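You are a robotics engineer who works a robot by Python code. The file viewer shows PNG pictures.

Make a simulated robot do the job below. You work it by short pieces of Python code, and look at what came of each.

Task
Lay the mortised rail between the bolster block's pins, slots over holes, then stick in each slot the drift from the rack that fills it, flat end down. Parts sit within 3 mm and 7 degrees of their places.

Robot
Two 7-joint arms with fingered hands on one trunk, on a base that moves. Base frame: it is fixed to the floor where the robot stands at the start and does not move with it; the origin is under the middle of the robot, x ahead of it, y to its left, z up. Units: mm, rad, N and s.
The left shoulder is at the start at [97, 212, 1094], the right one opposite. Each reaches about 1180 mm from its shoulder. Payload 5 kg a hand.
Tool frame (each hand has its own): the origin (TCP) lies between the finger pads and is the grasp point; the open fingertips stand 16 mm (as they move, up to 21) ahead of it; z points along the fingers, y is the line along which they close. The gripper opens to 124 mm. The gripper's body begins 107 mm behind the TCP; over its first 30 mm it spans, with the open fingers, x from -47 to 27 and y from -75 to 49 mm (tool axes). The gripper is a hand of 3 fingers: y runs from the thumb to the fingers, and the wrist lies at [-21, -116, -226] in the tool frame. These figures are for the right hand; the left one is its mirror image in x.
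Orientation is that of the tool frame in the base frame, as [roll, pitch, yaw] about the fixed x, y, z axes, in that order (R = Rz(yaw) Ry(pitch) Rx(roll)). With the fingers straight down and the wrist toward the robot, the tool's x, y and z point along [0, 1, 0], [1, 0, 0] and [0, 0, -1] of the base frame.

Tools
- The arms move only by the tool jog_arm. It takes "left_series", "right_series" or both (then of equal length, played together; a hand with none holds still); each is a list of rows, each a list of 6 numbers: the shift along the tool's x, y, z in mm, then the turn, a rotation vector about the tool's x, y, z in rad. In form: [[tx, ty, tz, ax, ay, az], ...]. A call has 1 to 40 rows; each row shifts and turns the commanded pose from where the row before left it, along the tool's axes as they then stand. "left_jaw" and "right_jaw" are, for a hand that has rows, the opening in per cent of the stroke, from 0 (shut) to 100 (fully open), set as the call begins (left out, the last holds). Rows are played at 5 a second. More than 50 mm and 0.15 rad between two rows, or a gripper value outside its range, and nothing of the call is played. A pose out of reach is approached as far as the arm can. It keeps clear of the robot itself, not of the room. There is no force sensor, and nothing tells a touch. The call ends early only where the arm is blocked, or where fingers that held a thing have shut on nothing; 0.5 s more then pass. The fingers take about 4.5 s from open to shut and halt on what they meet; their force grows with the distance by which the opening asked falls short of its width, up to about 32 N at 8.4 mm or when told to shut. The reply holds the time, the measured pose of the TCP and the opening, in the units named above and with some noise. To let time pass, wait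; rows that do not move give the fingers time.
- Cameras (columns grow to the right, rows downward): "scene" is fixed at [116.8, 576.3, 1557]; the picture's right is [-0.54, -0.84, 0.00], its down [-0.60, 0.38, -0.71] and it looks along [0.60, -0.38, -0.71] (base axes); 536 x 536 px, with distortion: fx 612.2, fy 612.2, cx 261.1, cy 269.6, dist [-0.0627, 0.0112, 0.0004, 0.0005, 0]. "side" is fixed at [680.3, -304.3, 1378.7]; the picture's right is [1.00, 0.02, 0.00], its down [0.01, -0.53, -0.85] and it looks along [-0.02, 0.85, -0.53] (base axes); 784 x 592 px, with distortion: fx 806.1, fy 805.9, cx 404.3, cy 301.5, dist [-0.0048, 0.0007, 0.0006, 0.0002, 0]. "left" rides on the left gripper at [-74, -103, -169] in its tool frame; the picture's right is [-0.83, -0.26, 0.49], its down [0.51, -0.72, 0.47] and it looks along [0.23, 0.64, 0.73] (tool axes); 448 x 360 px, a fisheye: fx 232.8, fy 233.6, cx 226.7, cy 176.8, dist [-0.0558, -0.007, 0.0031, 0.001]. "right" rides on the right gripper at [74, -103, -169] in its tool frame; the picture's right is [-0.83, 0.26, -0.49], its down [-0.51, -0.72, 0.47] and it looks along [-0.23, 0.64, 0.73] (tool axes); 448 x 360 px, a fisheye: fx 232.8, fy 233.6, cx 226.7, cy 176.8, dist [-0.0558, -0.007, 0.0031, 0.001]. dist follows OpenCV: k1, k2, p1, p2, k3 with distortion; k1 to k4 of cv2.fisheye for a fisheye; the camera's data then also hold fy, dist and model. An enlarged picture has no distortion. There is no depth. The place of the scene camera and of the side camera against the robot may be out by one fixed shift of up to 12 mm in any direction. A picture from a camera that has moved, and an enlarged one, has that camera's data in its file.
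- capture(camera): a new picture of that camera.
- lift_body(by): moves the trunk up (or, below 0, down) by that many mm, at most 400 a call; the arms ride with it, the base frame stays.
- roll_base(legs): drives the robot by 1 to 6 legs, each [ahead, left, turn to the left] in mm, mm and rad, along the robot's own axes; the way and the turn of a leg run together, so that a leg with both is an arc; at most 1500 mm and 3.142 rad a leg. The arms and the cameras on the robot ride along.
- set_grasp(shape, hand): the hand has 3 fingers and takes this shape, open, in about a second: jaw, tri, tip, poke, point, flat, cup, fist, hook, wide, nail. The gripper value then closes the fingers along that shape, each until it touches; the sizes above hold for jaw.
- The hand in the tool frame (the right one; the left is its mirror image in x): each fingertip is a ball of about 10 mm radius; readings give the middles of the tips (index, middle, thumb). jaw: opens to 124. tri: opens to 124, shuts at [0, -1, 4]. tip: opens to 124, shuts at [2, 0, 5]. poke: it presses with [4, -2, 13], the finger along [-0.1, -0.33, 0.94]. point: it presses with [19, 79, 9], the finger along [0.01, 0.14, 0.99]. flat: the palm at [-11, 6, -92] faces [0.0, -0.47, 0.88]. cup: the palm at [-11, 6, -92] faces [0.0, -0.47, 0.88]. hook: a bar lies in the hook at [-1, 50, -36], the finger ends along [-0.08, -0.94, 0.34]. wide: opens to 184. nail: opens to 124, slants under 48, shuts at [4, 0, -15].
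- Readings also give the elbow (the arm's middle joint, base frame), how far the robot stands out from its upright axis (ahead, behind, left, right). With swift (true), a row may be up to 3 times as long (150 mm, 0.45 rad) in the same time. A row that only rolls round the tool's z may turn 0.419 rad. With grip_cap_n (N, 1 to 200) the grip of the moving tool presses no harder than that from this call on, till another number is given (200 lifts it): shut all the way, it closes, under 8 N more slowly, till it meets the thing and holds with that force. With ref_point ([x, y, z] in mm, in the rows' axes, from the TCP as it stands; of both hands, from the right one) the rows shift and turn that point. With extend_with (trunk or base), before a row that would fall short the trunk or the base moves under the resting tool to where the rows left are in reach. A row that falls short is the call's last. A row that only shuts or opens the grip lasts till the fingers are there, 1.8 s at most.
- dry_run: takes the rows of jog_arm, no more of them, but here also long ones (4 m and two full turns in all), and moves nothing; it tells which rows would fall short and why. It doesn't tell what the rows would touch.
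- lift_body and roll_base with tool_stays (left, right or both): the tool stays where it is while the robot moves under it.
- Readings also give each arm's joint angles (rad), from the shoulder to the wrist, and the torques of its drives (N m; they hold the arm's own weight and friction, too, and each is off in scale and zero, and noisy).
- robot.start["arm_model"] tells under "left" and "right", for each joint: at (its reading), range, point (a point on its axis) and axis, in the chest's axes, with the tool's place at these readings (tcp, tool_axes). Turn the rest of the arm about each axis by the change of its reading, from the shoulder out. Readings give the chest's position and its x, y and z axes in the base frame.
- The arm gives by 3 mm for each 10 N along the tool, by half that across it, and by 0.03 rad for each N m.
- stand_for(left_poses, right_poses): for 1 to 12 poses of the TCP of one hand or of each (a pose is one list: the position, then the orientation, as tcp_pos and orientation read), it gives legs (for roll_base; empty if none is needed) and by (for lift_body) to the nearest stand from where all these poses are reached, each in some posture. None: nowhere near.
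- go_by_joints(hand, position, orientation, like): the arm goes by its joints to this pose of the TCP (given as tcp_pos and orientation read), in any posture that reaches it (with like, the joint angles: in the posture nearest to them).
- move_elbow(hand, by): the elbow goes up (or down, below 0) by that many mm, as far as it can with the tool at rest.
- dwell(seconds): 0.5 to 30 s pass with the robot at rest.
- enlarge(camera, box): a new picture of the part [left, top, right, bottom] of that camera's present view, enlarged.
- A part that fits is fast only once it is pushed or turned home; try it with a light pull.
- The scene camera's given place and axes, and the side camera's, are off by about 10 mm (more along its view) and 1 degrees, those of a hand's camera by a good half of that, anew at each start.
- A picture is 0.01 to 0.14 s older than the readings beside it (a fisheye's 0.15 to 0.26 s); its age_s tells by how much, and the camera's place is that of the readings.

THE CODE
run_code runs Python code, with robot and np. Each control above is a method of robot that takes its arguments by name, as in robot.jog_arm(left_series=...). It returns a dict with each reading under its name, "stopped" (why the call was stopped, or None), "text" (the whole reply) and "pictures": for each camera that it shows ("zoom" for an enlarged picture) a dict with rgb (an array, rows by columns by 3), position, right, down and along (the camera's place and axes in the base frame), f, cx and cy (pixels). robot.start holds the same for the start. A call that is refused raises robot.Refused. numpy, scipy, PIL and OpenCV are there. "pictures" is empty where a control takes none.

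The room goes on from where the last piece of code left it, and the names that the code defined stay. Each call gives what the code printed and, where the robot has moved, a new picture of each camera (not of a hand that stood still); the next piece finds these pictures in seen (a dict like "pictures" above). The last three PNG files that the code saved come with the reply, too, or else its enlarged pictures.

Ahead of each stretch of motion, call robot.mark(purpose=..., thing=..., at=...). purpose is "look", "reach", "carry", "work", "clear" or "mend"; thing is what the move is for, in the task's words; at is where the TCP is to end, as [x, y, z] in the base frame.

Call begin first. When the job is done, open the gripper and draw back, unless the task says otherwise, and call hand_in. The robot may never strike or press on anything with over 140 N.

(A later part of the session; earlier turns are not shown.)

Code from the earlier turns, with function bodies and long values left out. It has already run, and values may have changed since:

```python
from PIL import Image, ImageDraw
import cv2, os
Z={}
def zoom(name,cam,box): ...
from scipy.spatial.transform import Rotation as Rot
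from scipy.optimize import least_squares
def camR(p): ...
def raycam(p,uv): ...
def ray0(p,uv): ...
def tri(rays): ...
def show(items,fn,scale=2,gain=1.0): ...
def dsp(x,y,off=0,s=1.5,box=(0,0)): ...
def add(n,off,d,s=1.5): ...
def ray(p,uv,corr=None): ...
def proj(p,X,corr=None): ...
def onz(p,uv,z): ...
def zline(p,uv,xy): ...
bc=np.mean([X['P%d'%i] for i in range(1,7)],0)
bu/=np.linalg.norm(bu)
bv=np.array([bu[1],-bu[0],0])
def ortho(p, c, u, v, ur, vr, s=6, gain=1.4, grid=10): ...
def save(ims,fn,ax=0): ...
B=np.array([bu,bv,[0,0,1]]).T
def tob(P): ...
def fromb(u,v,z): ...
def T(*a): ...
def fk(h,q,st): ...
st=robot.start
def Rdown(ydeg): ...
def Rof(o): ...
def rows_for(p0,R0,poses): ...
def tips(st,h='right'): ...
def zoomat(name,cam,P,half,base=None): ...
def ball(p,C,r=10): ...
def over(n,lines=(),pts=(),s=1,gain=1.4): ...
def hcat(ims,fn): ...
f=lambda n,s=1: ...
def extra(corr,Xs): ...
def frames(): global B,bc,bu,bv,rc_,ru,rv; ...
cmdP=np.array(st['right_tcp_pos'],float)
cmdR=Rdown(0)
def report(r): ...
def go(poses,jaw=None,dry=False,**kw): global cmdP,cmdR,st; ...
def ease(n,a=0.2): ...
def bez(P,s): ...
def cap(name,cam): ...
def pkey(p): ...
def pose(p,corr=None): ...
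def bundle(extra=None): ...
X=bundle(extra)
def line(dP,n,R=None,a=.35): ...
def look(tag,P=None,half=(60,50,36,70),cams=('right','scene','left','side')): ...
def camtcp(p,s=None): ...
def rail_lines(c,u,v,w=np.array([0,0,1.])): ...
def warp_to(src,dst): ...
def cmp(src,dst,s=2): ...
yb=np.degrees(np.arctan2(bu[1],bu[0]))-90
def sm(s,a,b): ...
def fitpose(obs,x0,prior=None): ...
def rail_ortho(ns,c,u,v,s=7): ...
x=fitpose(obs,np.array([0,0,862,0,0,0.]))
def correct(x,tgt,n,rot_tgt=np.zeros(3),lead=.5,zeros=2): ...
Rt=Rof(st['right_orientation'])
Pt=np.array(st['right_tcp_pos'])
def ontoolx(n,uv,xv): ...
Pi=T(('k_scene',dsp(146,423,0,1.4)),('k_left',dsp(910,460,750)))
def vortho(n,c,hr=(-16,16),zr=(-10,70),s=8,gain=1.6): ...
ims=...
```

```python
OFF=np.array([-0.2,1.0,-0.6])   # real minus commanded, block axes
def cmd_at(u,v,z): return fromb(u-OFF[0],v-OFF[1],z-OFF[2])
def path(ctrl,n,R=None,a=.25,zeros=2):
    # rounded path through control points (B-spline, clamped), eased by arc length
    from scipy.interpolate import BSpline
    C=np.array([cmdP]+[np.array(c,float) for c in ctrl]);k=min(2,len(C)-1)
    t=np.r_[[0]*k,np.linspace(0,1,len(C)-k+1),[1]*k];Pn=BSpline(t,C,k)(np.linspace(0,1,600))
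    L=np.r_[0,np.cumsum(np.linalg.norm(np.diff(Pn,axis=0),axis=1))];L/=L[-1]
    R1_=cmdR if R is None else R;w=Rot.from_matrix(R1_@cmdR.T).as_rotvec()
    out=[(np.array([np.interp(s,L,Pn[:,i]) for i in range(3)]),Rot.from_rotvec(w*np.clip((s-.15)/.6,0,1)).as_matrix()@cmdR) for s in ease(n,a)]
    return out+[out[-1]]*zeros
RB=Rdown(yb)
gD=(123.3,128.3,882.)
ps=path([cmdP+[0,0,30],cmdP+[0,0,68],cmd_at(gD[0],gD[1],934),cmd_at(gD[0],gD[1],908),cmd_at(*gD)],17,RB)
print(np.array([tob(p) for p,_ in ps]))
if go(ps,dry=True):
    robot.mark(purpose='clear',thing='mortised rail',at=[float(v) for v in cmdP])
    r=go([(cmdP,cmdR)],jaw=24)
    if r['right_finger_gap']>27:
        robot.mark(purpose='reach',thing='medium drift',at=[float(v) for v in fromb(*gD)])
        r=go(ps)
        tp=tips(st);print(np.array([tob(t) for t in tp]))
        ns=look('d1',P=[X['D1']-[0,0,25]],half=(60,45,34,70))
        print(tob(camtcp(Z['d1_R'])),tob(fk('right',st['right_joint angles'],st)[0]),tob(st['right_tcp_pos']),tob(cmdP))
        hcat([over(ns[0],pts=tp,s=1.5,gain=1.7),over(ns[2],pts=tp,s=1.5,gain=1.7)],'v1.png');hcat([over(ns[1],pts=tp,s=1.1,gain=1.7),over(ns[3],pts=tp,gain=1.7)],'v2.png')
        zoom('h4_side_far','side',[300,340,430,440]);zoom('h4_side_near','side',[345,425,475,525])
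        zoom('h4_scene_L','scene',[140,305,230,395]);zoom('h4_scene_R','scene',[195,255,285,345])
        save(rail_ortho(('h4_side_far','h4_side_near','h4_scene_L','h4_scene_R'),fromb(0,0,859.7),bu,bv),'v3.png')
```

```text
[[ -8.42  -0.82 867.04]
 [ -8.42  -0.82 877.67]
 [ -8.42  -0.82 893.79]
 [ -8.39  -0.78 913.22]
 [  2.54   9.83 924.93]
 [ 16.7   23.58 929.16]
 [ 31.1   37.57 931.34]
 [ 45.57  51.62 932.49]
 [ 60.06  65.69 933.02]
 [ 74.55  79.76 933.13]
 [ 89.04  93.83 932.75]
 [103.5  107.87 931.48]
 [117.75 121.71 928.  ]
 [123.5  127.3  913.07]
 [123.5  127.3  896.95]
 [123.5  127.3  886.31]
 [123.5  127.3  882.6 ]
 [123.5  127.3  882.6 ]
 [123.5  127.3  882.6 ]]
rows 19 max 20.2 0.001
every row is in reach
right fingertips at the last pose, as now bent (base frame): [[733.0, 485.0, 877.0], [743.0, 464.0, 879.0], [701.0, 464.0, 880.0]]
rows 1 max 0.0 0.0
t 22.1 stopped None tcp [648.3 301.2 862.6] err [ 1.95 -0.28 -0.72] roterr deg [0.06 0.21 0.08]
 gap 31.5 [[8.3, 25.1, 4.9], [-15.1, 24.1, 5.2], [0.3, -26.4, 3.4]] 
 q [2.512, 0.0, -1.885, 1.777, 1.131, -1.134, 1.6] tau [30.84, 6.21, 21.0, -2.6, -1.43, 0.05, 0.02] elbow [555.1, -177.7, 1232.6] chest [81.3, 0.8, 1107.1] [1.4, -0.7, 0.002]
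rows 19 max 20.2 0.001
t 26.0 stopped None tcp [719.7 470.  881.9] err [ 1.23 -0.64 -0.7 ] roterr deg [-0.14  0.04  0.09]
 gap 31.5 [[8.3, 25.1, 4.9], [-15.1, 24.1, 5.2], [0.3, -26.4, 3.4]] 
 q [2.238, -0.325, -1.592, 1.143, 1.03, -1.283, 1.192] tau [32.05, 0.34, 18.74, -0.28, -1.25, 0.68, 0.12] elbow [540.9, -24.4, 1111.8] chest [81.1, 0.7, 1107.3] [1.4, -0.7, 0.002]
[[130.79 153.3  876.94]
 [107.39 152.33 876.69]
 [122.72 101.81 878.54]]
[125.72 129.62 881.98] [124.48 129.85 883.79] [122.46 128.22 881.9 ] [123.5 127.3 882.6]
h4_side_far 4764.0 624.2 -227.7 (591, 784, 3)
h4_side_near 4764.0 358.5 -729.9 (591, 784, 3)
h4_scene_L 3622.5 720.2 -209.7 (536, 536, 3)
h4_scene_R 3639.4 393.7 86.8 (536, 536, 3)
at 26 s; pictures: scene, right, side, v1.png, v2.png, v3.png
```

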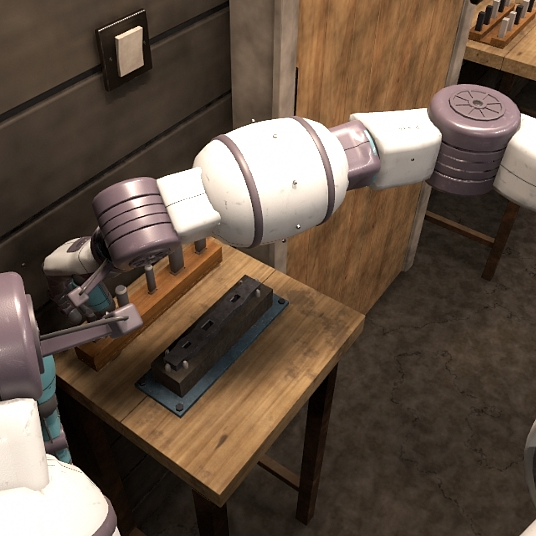

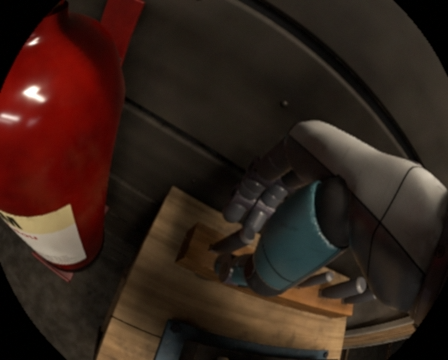

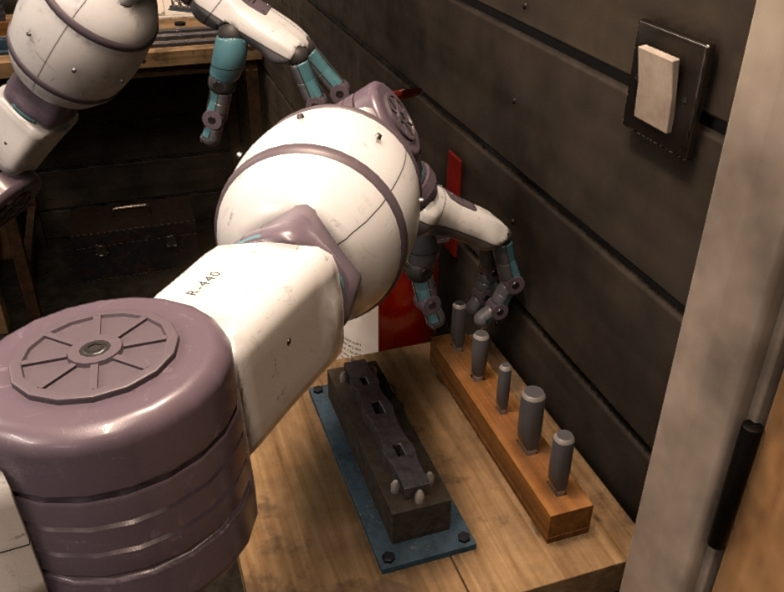

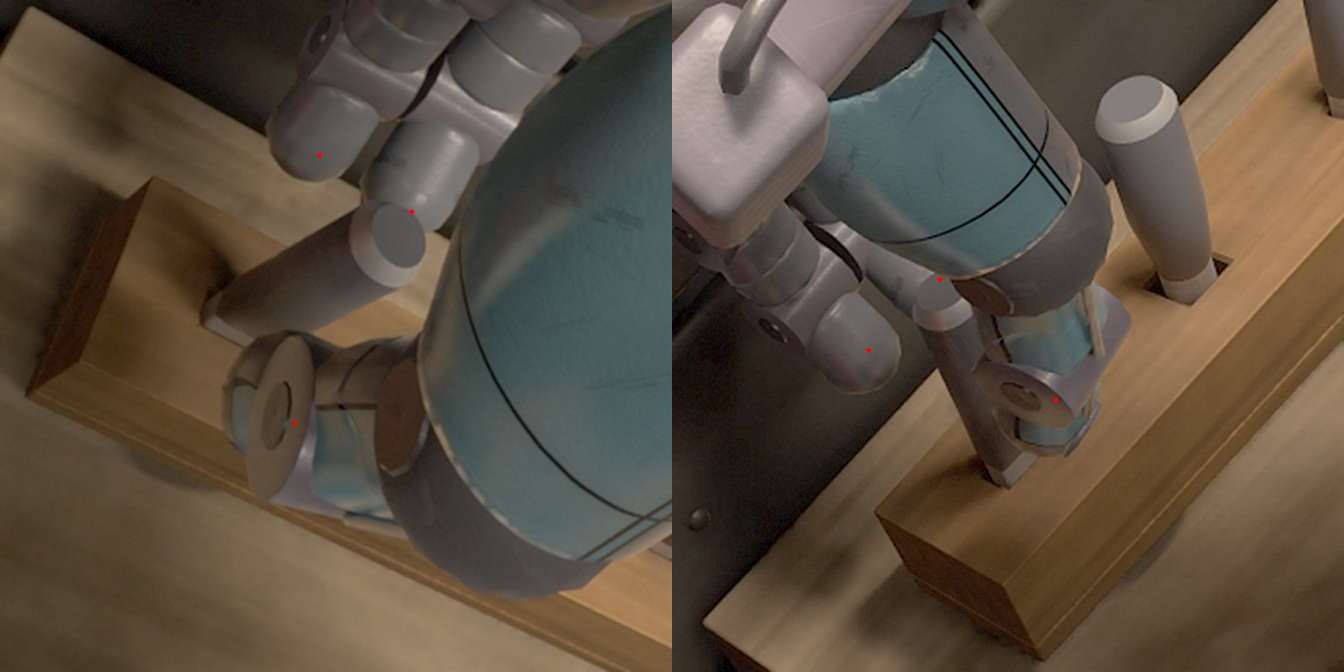

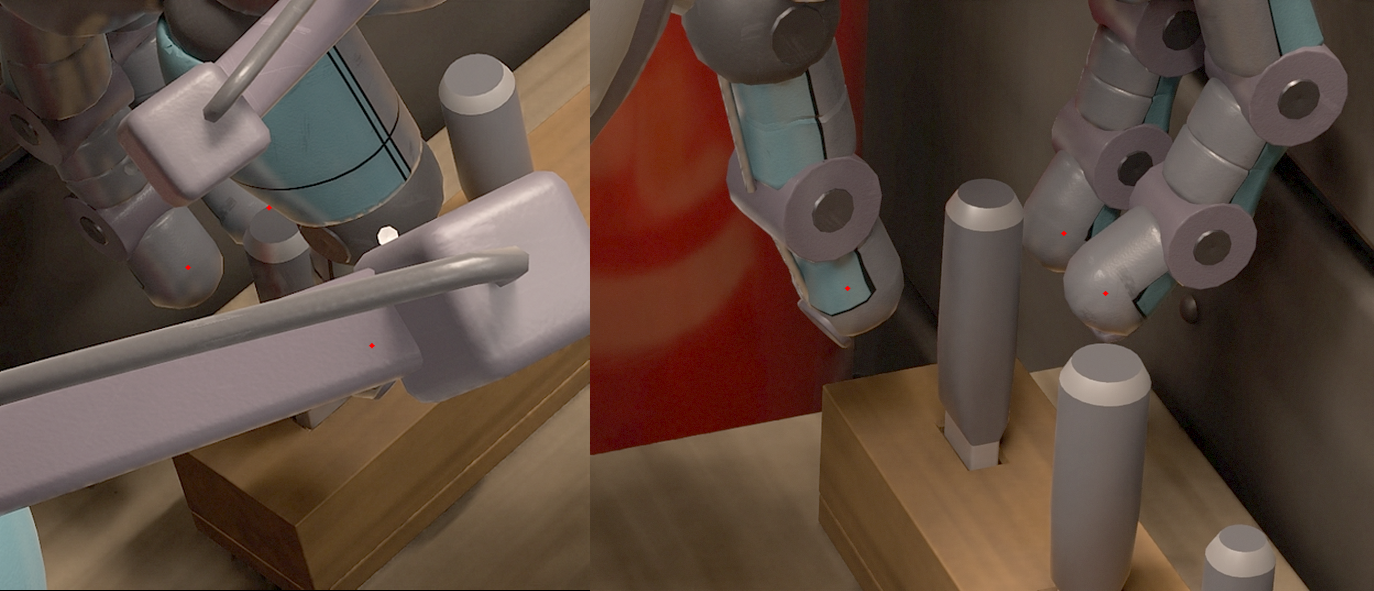

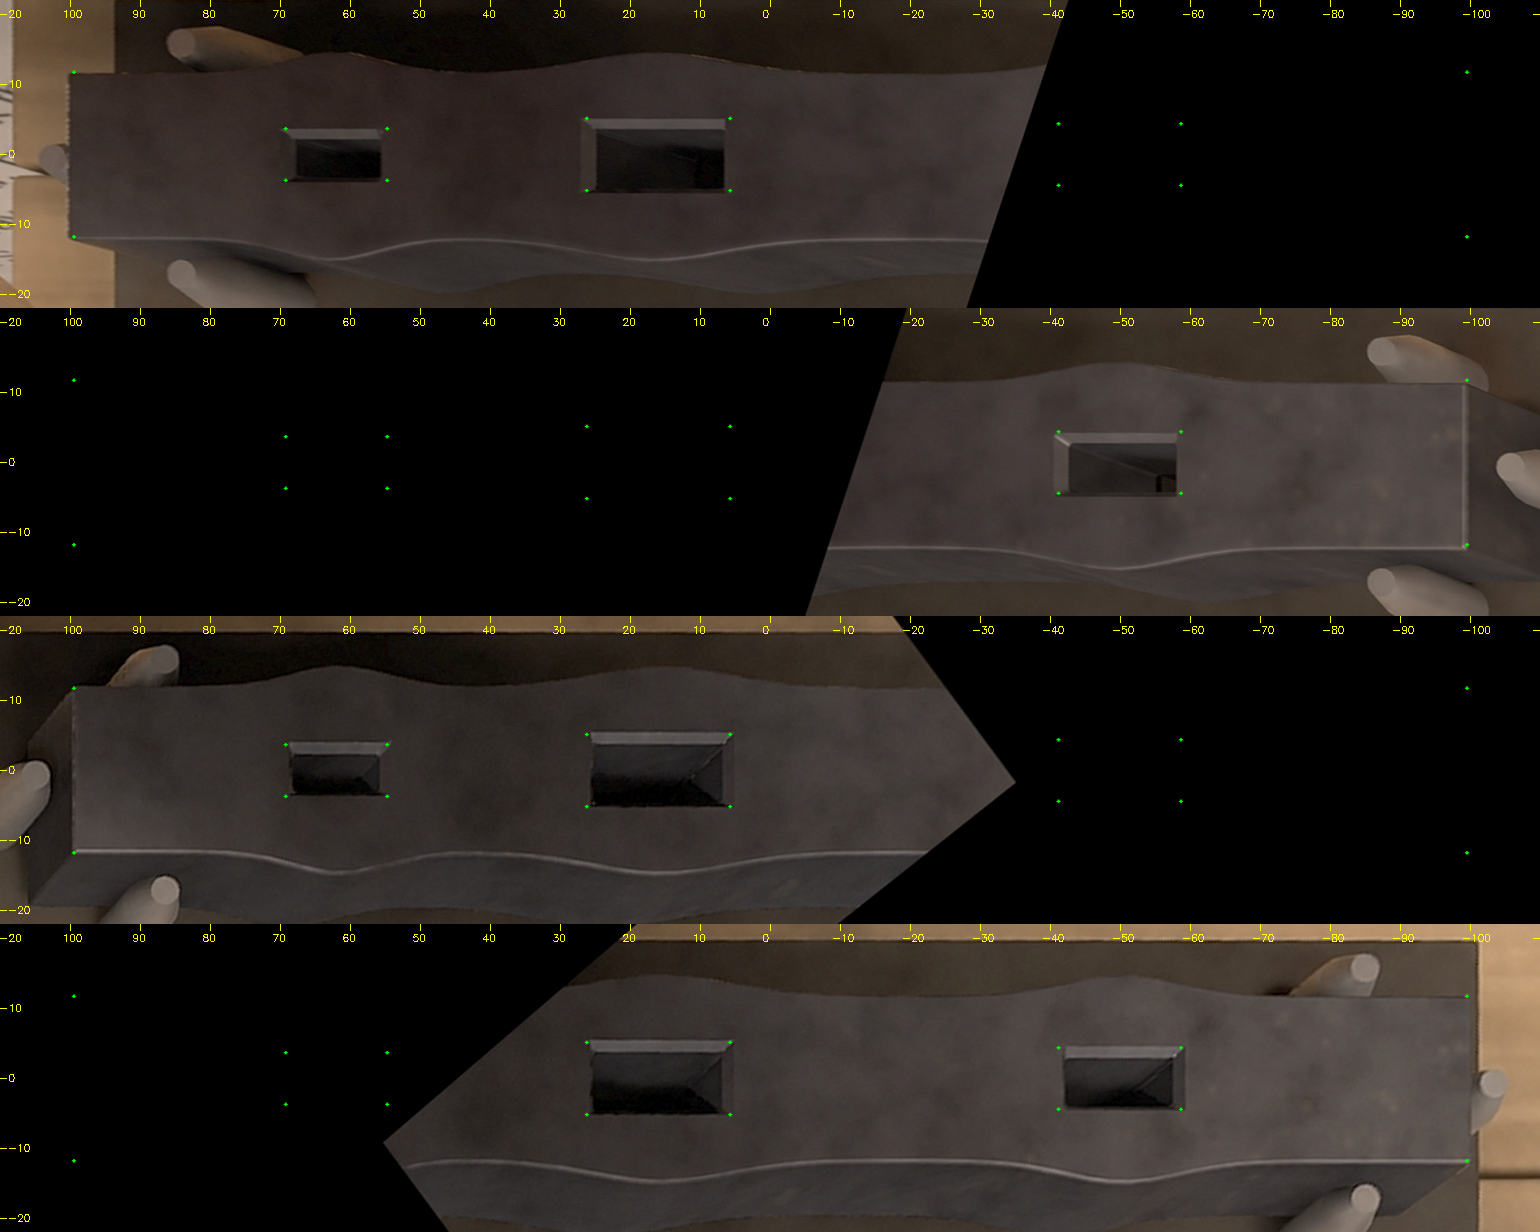

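```python
print(T(('d1_scene',dsp(181,267,0,1.1)),('d1_left',dsp(864,352,672)),('d1_side',(473,233)))[1:])
ps=line(-0.5*bu,1)
r=go(ps+[ps[-1]]*8,jaw=0,grip_cap_n=14)
def state(tag=None):
    print('tips',np.array([tob(t) for t in tips(st)]).tolist().__repr__()[:0],np.array([tob(t) for t in tips(st)]))
    print('tcp: fk',tob(fk('right',st['right_joint angles'],st)[0]),'read',tob(st['right_tcp_pos']),'cmd',tob(cmdP))
def look4(tag,P,half=(60,45,34,70),pts=()):
    ns=look(tag,P=[P],half=half);state()
    hcat([over(ns[0],pts=pts,s=1.5,gain=1.7),over(ns[2],pts=pts,s=1.5,gain=1.7)],'v1.png');hcat([over(ns[3],pts=pts,gain=1.7),over(ns[1],pts=pts,s=1.25,gain=1.7)],'v2.png')
look4('d2',X['D1']-[0,0,25])
hcat([cmp('d1_side','d2_side',1),cmp('d1_left','d2_left',1.5)],'v3.png')
```

```text
(array([131.67, 154.04, 876.69]), array([0.52, 0.03, 0.55]))
rows 9 max 0.5 0.0
t 29.3 stopped None tcp [719.6 469.5 881.6] err [ 0.95 -0.67 -1.  ] roterr deg [ 0.01 -0.03  0.09]
 gap 4.2 [[8.9, 6.4, 4.1], [-16.3, 10.6, 4.5], [0.5, -14.0, 2.5]] 
 q [2.238, -0.321, -1.592, 1.148, 1.028, -1.281, 1.194] tau [34.02, 0.03, 18.87, -0.29, -1.0, 0.56, 0.28] elbow [538.1, -29.3, 1109.3] chest [81.4, 0.9, 1107.2] [1.4, -0.7, 0.002]
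tips  [[130.94 134.33 877.5 ]
 [105.75 138.57 877.11]
 [122.51 113.94 879.09]]
tcp: fk [123.36 130.32 883.73] read [122.03 127.94 881.6 ] cmd [123.  127.3 882.6]
at 29 s; pictures: scene, right, side, v1.png, v2.png, v3.png
```

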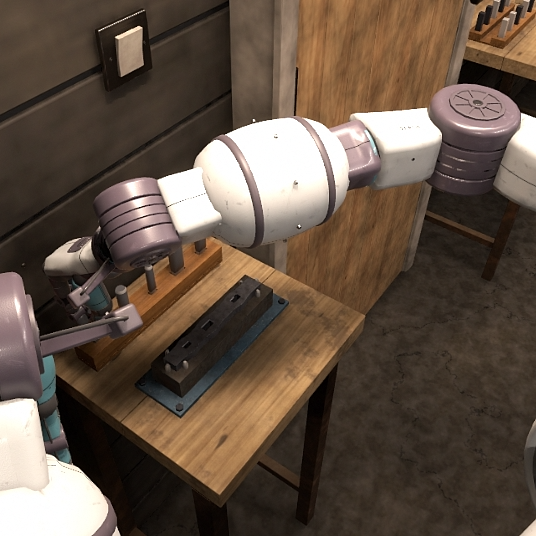

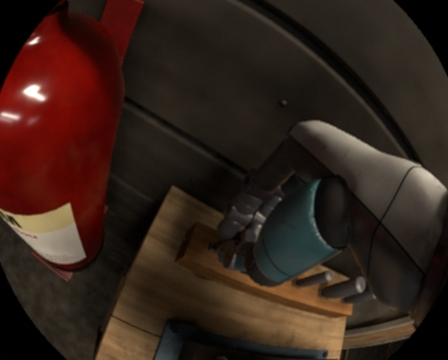

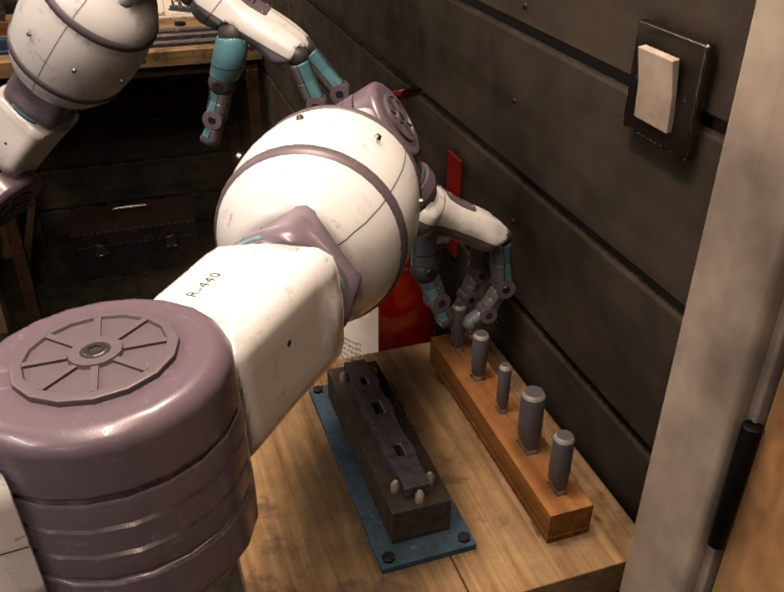

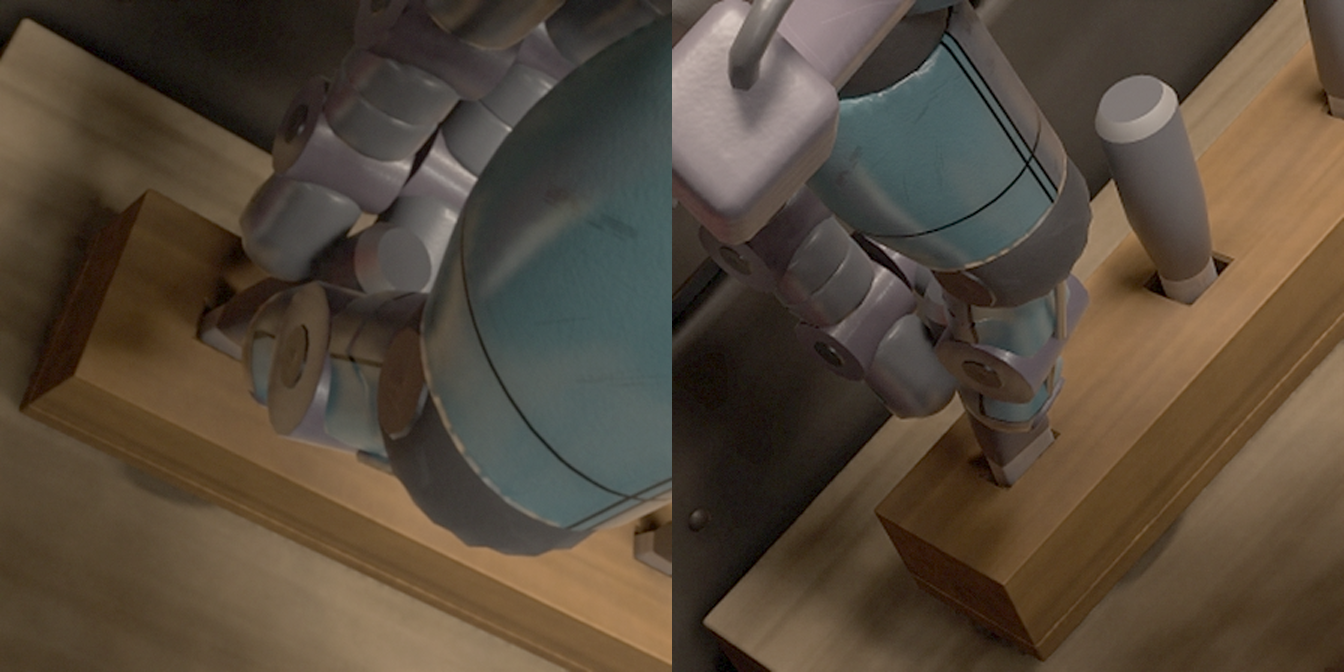

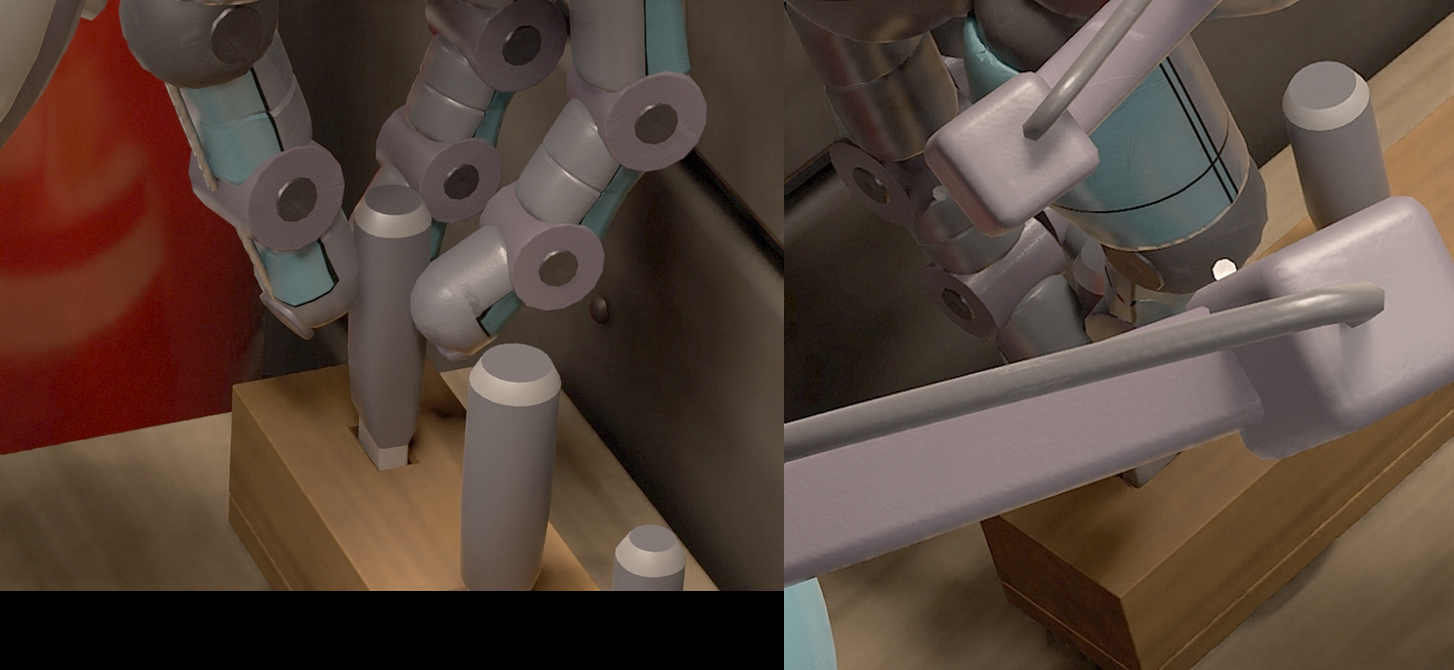

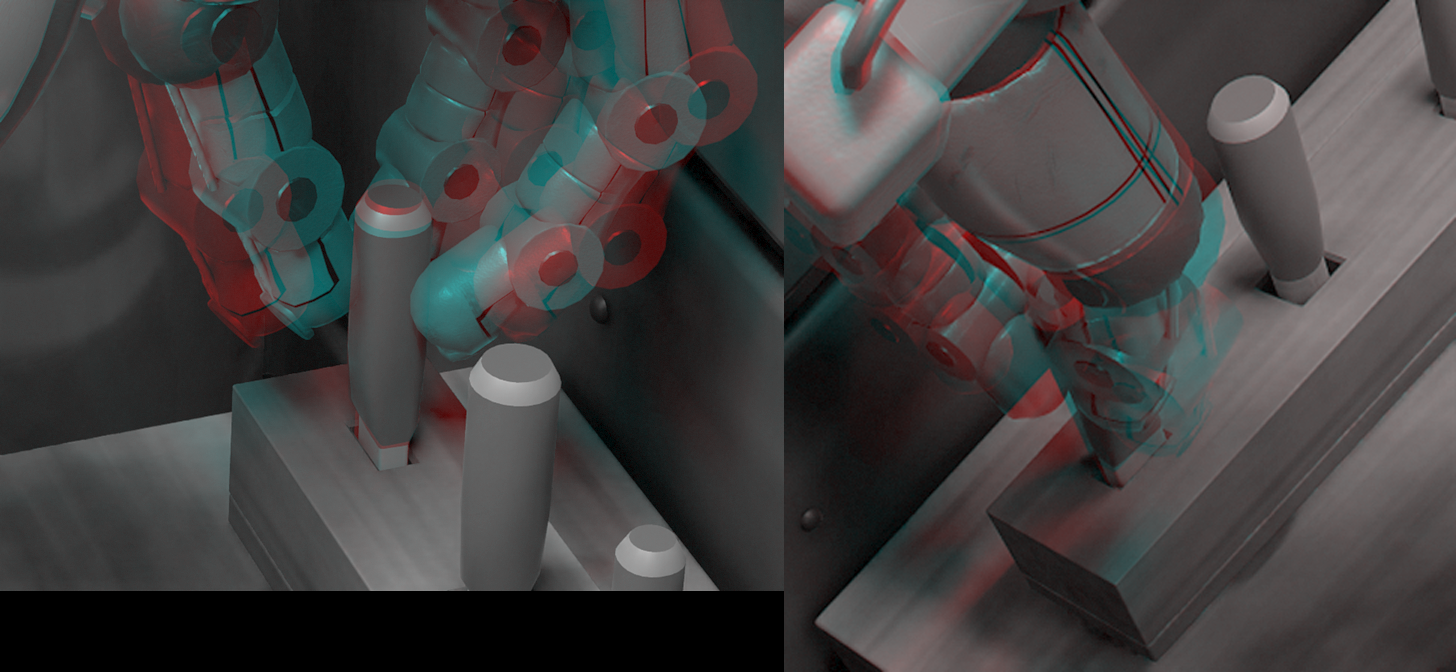

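```python
SL={'S':(61.9,-0.25),'L':(15.9,-0.3),'M':(-50.0,-0.45)};ZR=860.0
c0=tob(cmdP);du=c0[0]-119.3;dv=c0[1]-130.3
end=(SL['M'][0]+du,SL['M'][1]+dv,c0[2]+68)
ps=path([cmdP+[0,0,25],cmdP+[0,0,74],fromb(end[0]+60,end[1]+45,c0[2]+78),fromb(*end)],24,a=.3)
print(np.array([tob(p) for p,_ in ps]))
```

```text
[[123.   127.3  884.19]
 [123.   127.3  888.89]
 [123.   127.3  896.47]
 [123.   127.3  906.58]
 [123.   127.3  918.74]
 [123.   127.3  932.36]
 [118.03 123.4  944.84]
 [107.91 115.46 951.63]
 [ 96.78 106.73 955.25]
 [ 85.39  97.8  957.26]
 [ 73.92  88.8  958.33]
 [ 62.42  79.78 958.78]
 [ 50.9   70.79 958.93]
 [ 39.36  61.82 958.82]
 [ 27.79  52.88 958.46]
 [ 16.22  43.98 957.86]
 [  4.63  35.1  957.01]
 [ -6.83  26.37 955.94]
 [-17.63  18.16 954.73]
 [-27.28  10.87 953.49]
 [-35.3    4.82 952.34]
 [-41.31   0.29 951.41]
 [-45.04  -2.5  950.81]
 [-46.3   -3.45 950.6 ]
 [-46.3   -3.45 950.6 ]
 [-46.3   -3.45 950.6 ]]
at 29 s; pictures: none, as the robot has not moved
```

```python
if go(ps,dry=True):
    robot.mark(purpose='carry',thing='medium drift',at=[float(v) for v in fromb(end[0],end[1]+1,902)])
    r=go(ps)
    look4('d3',fromb(*SL['M'],890),half=(45,45,30,66))
```

```text
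rows 26 max 14.6 0.0
every row is in reach
right fingertips at the last pose, as now bent (base frame): [[661.0, 276.0, 947.0], [675.0, 255.0, 946.0], [646.0, 261.0, 948.0]]
rows 26 max 14.6 0.0
t 34.6 stopped None tcp [659.1 267.4 950.7] err [1.6  2.21 0.1 ] roterr deg [-0.14  0.04  0.09]
 gap 3.2 [[9.4, 5.2, 4.4], [-15.3, 11.4, 3.9], [0.5, -14.0, 2.5]] 
 q [2.318, 0.127, -1.518, 1.805, 1.08, -1.449, 1.342] tau [33.59, 0.7, 23.06, -1.67, -1.52, 0.37, -0.02] elbow [574.1, -236.2, 1153.9] chest [81.5, 0.9, 1106.7] [1.4, -0.7, 0.002]
tips  [[-35.41   4.01 946.27]
 [-60.1   10.25 946.81]
 [-44.33 -15.17 948.22]]
tcp: fk [-44.13  -1.43 951.38] read [-44.81  -1.16 950.7 ] cmd [-46.3   -3.45 950.6 ]
at 35 s; pictures: scene, right, side, v1.png, v2.png
```

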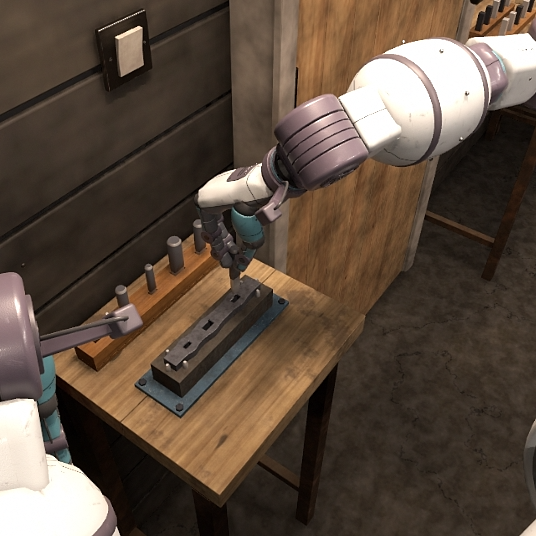

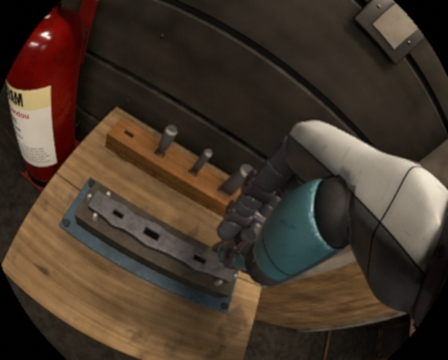

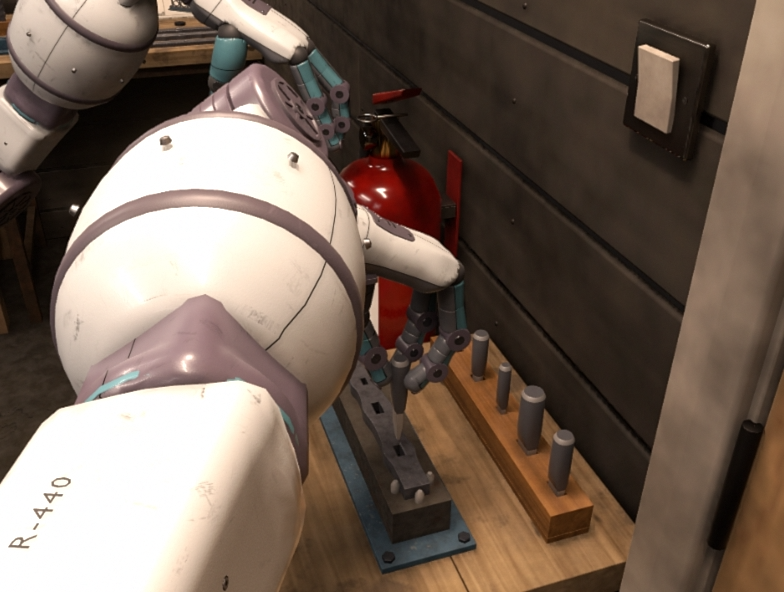

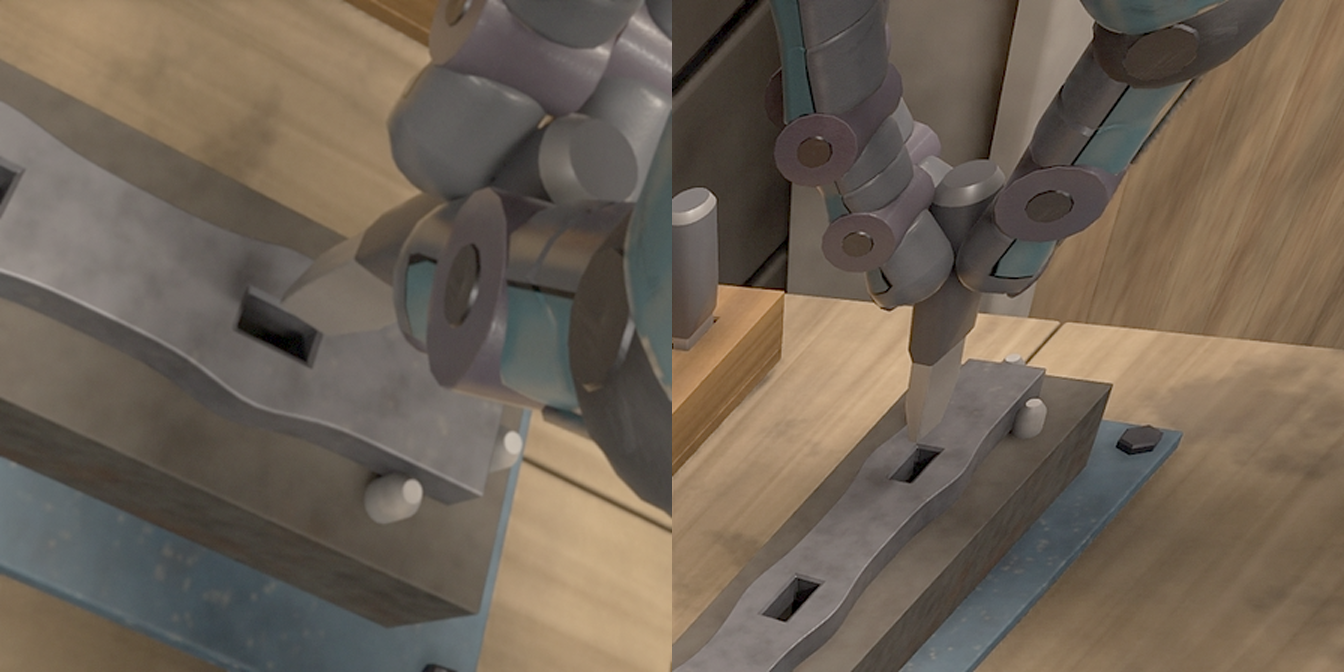

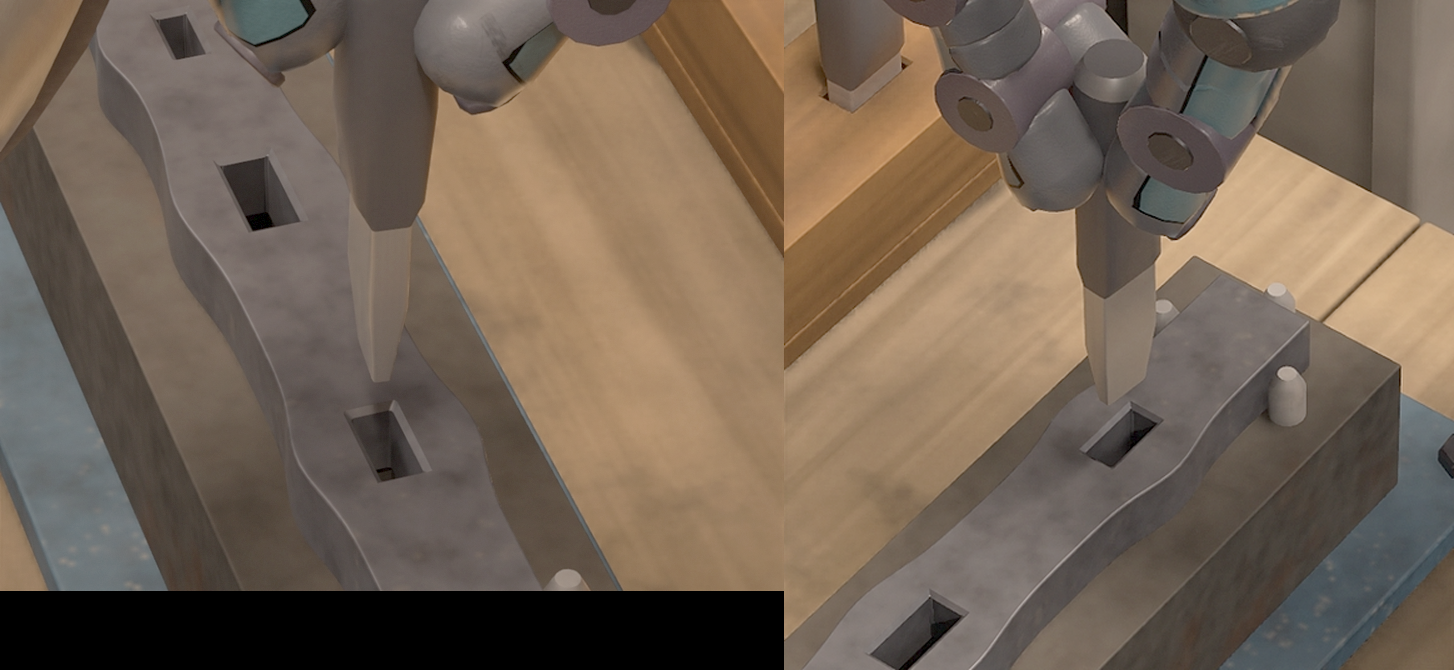

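```python
CROPS={}
def crops(items,fn,gain=1.3):
    ims=[];x=0;CROPS[fn]=[]
    for n,box,s in items:
        rgb=Z[n]['rgb'][box[1]:box[3],box[0]:box[2]].astype(float)
        lo,hi=np.percentile(rgb,[1,99.5]);rgb=np.clip((rgb-lo)/(hi-lo),0,1)**(1/gain)
        im=cv2.resize((rgb*255).astype(np.uint8),None,fx=s,fy=s,interpolation=cv2.INTER_CUBIC)
        CROPS[fn].append((n,box,s,x,x+im.shape[1]));x+=im.shape[1];ims.append(im)
    hcat(ims,fn)
def pk(fn,x,y):
    for n,box,s,a,b in CROPS[fn]:
        if a<=x<b: return n,dsp(x,y,a,s,box[:2])
def autobox(n,Ps,pad,H=900):
    uv=proj(n,Ps);sh=Z[n]['rgb'].shape
    b=[max(0,int(uv[:,0].min()-pad)),max(0,int(uv[:,1].min()-pad)),min(sh[1],int(uv[:,0].max()+pad)),min(sh[0],int(uv[:,1].max()+pad))]
    return (n,b,max(1,int(H/(b[3]-b[1]))))
zoomat('d3_side2','side',[fromb(*SL['M'],935)],66)
Ps=[fromb(*SL['M'],862),fromb(*SL['M'],910)]
crops([autobox('d3_side',Ps,55,1100),autobox('d3_scene',Ps,42,1100),autobox('d3_left',Ps,32,1000)],'v1.png',gain=1)
Ps=[fromb(*SL['M'],965)]
crops([autobox('d3_side2',Ps,60,500),autobox('d3_scene',Ps,42,500),autobox('d3_left',Ps,36,500)],'v2.png')
```

```text
at 35 s; pictures: v1.png, v2.png
```

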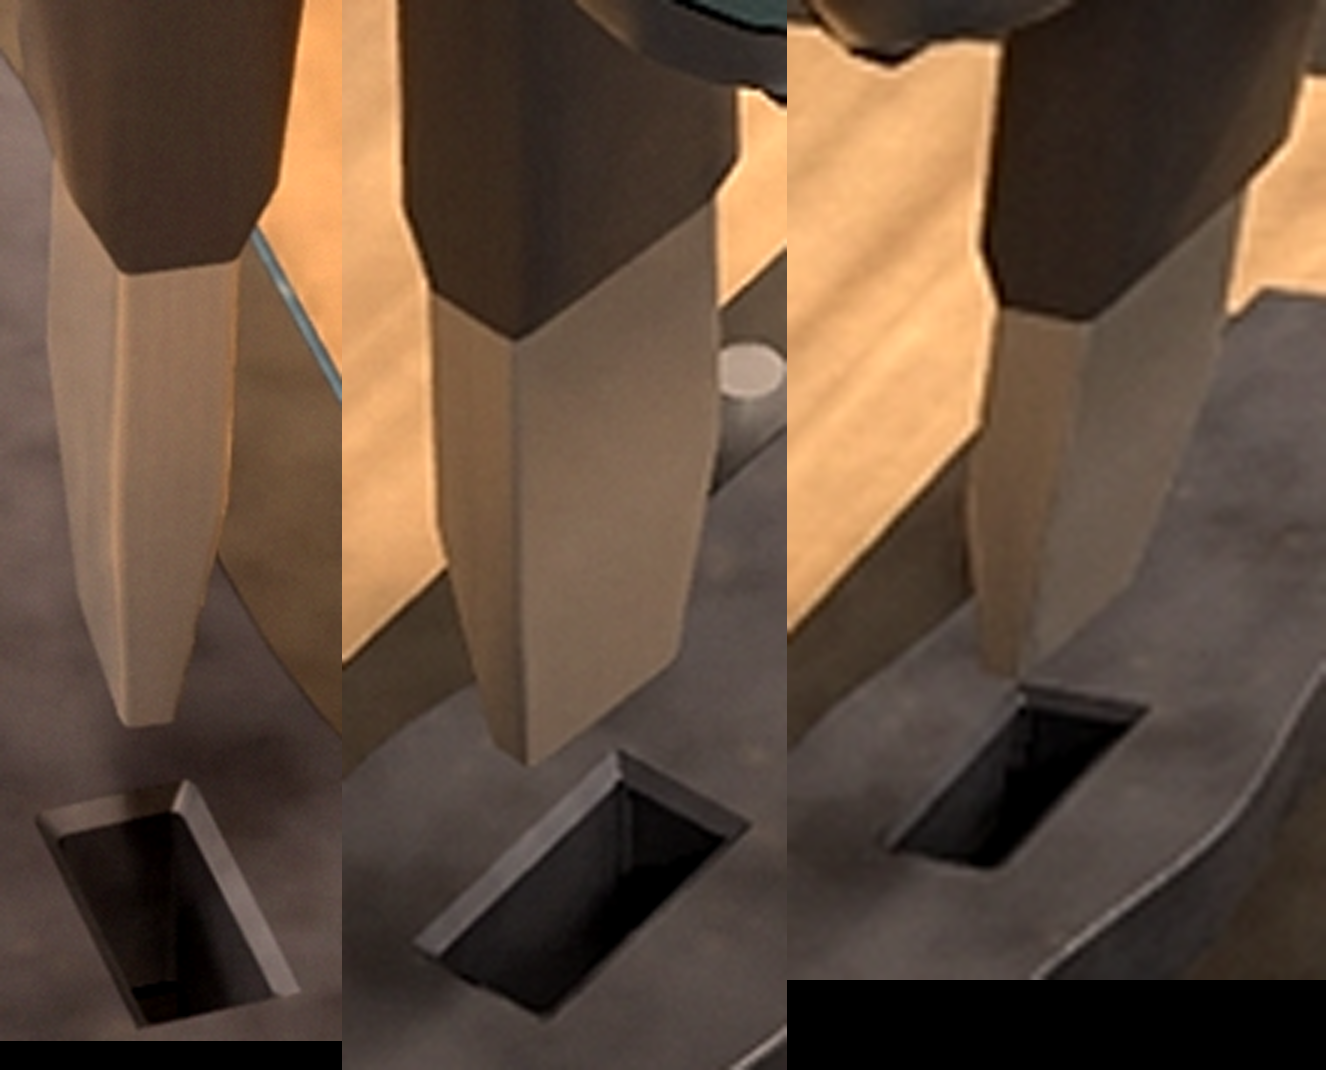

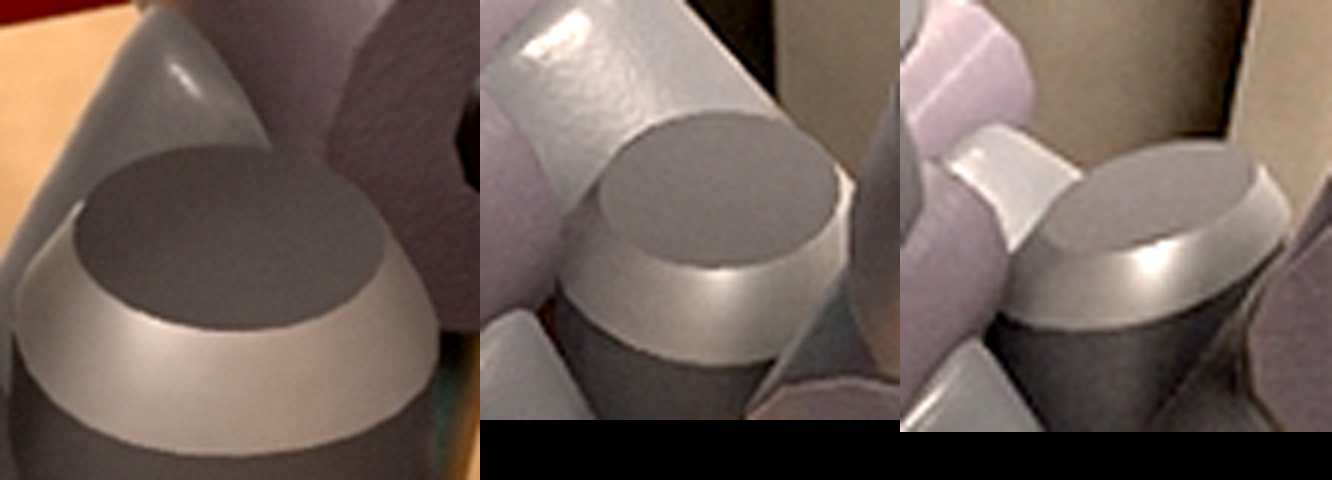

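```python
def fitdrift(obs,x0,dims0,sd=0.3):
    rs=[(ray(n,uv),m,1 if Z[n]['cam']!='left' else .5) for (n,uv),m in obs]
    def mp(m,d):
        if m=='top': return np.array([0,0,d[5]])
        su=1 if m[1]=='+' else -1;sv=1 if m[2]=='+' else -1
        return np.array([su*d[0],sv*d[1],0]) if m[0]=='t' else np.array([su*d[2],sv*d[3],d[4]])
    def res(x):
        R=B@Rot.from_rotvec(x[3:6]).as_matrix();c=fromb(*x[:3])
        return np.r_[np.concatenate([w*np.cross(c+R@mp(m,x[6:])-o,d) for (o,d),m,w in rs]),(x[6:]-dims0)*0.02]
    s=least_squares(res,np.r_[x0,dims0]);x=s.x
    R=B@Rot.from_rotvec(x[3:6]).as_matrix()
    print('tip(u,v,z)',x[:3],'rot',np.degrees(x[3:6]),'dims',x[6:],'top',tob(fromb(*x[:3])+R[:,2]*x[11]),'\nres',np.linalg.norm(s.fun[:3*len(rs)].reshape(-1,3),axis=1));return x[:6],x[6:]
p1=lambda x,y:pk('v1.png',x,y);p2=lambda x,y:pk('v2.png',x,y)
obs=[(p1(126,726),'t--'),(p1(174,721),'t-+'),(p1(78,597),'t+-'),(p1(124,275),'s--'),(p1(239,260),'s-+'),(p1(54,160),'s+-'),
(p1(529,766),'t+-'),(p1(495,745),'t++'),(p1(678,655),'t--'),(p1(517,342),'s+-'),(p1(430,287),'s++'),(p1(714,198),'s--'),
(p1(1018,678),'t+-'),(p1(984,671),'t++'),(p1(1131,580),'t--'),(p1(1087,324),'s+-'),(p1(999,305),'s++'),(p1(1236,198),'s--'),
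(p2(230,238),'top'),(p2(719,189),'top'),(p2(1149,196),'top')]
x,dM=fitdrift(obs,np.array([-50,0,872,0,0,0.]),np.array([5.5,1.3,7.3,3,35,92]))
sc=[T(p1(36,815),p1(546,1023)),T(p1(186,779),p1(414,944)),T(p1(301,992),p1(618,749)),T(p1(138,1028),p1(751,824))]
for s in sc:print(s[1:])
print(np.mean([s[1] for s in sc],0))
```

```text
tip(u,v,z) [-48.82  -2.22 876.76] rot [-0.77 -1.46  5.29] dims [ 5.32  1.3   6.34  3.1  31.64 89.49] top [-51.15  -1.12 966.22] 
res [0.37 0.37 0.38 0.3  0.26 2.04 0.27 0.16 0.08 0.83 0.6  0.99 0.13 0.08 0.06 0.39 0.22 0.16 0.33 0.03 0.01]
(array([-41.4 ,  -4.84, 860.44]), array([0.05, 0.05]))
(array([-41.44,   3.7 , 860.71]), array([0.18, 0.18]))
(array([-58.73,   3.98, 860.4 ]), array([0.07, 0.07]))
(array([-58.62,  -4.94, 860.43]), array([0.16, 0.16]))
[-50.05  -0.52 860.5 ]
at 35 s; pictures: none, as the robot has not moved
```

```python
obs2=[o for i,o in enumerate(obs) if i not in(5,)]
x,dM=fitdrift(obs2,x,dM)
def drift_lines(x,d):
    R=B@Rot.from_rotvec(x[3:6]).as_matrix();c=fromb(*x[:3]);L=[]
    rect=lambda a,b,z:np.array([c+R@[su*a,sv*b,z] for su,sv in((1,1),(1,-1),(-1,-1),(-1,1),(1,1))])
    rs=[rect(d[0],d[1],0),rect(d[2],d[3],14),rect(d[2],d[3],d[4])]
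    return [rs[0],rs[2]]+[np.array([r[i] for r in rs]) for i in range(4)]
def crops_over(fn,out,lines):
    im=np.array(Image.open(fn))
    for n,box,s,a,b in CROPS[fn]:
        sub=np.ascontiguousarray(im[:,a:b])
        for L in lines:
            uv=(proj(n,L)-box[:2]+.5)*s-.5;cv2.polylines(sub,[np.round(uv*16).astype(np.int32)],False,(0,255,0),1,cv2.LINE_AA,4)
        im[:,a:b]=sub
    Image.fromarray(im).save(out)
crops_over('v1.png','v3.png',drift_lines(x,dM))
```

```text
tip(u,v,z) [-48.64  -2.3  876.8 ] rot [-0.77 -1.48  6.15] dims [ 5.32  1.28  7.01  2.94 32.44 89.51] top [-51.01  -1.23 966.27] 
res [0.14 0.13 0.45 0.03 0.08 0.18 0.06 0.24 0.09 0.15 0.12 0.1  0.03 0.08 0.08 0.06 0.49 0.21 0.1  0.02]
at 35 s; pictures: v3.png
```

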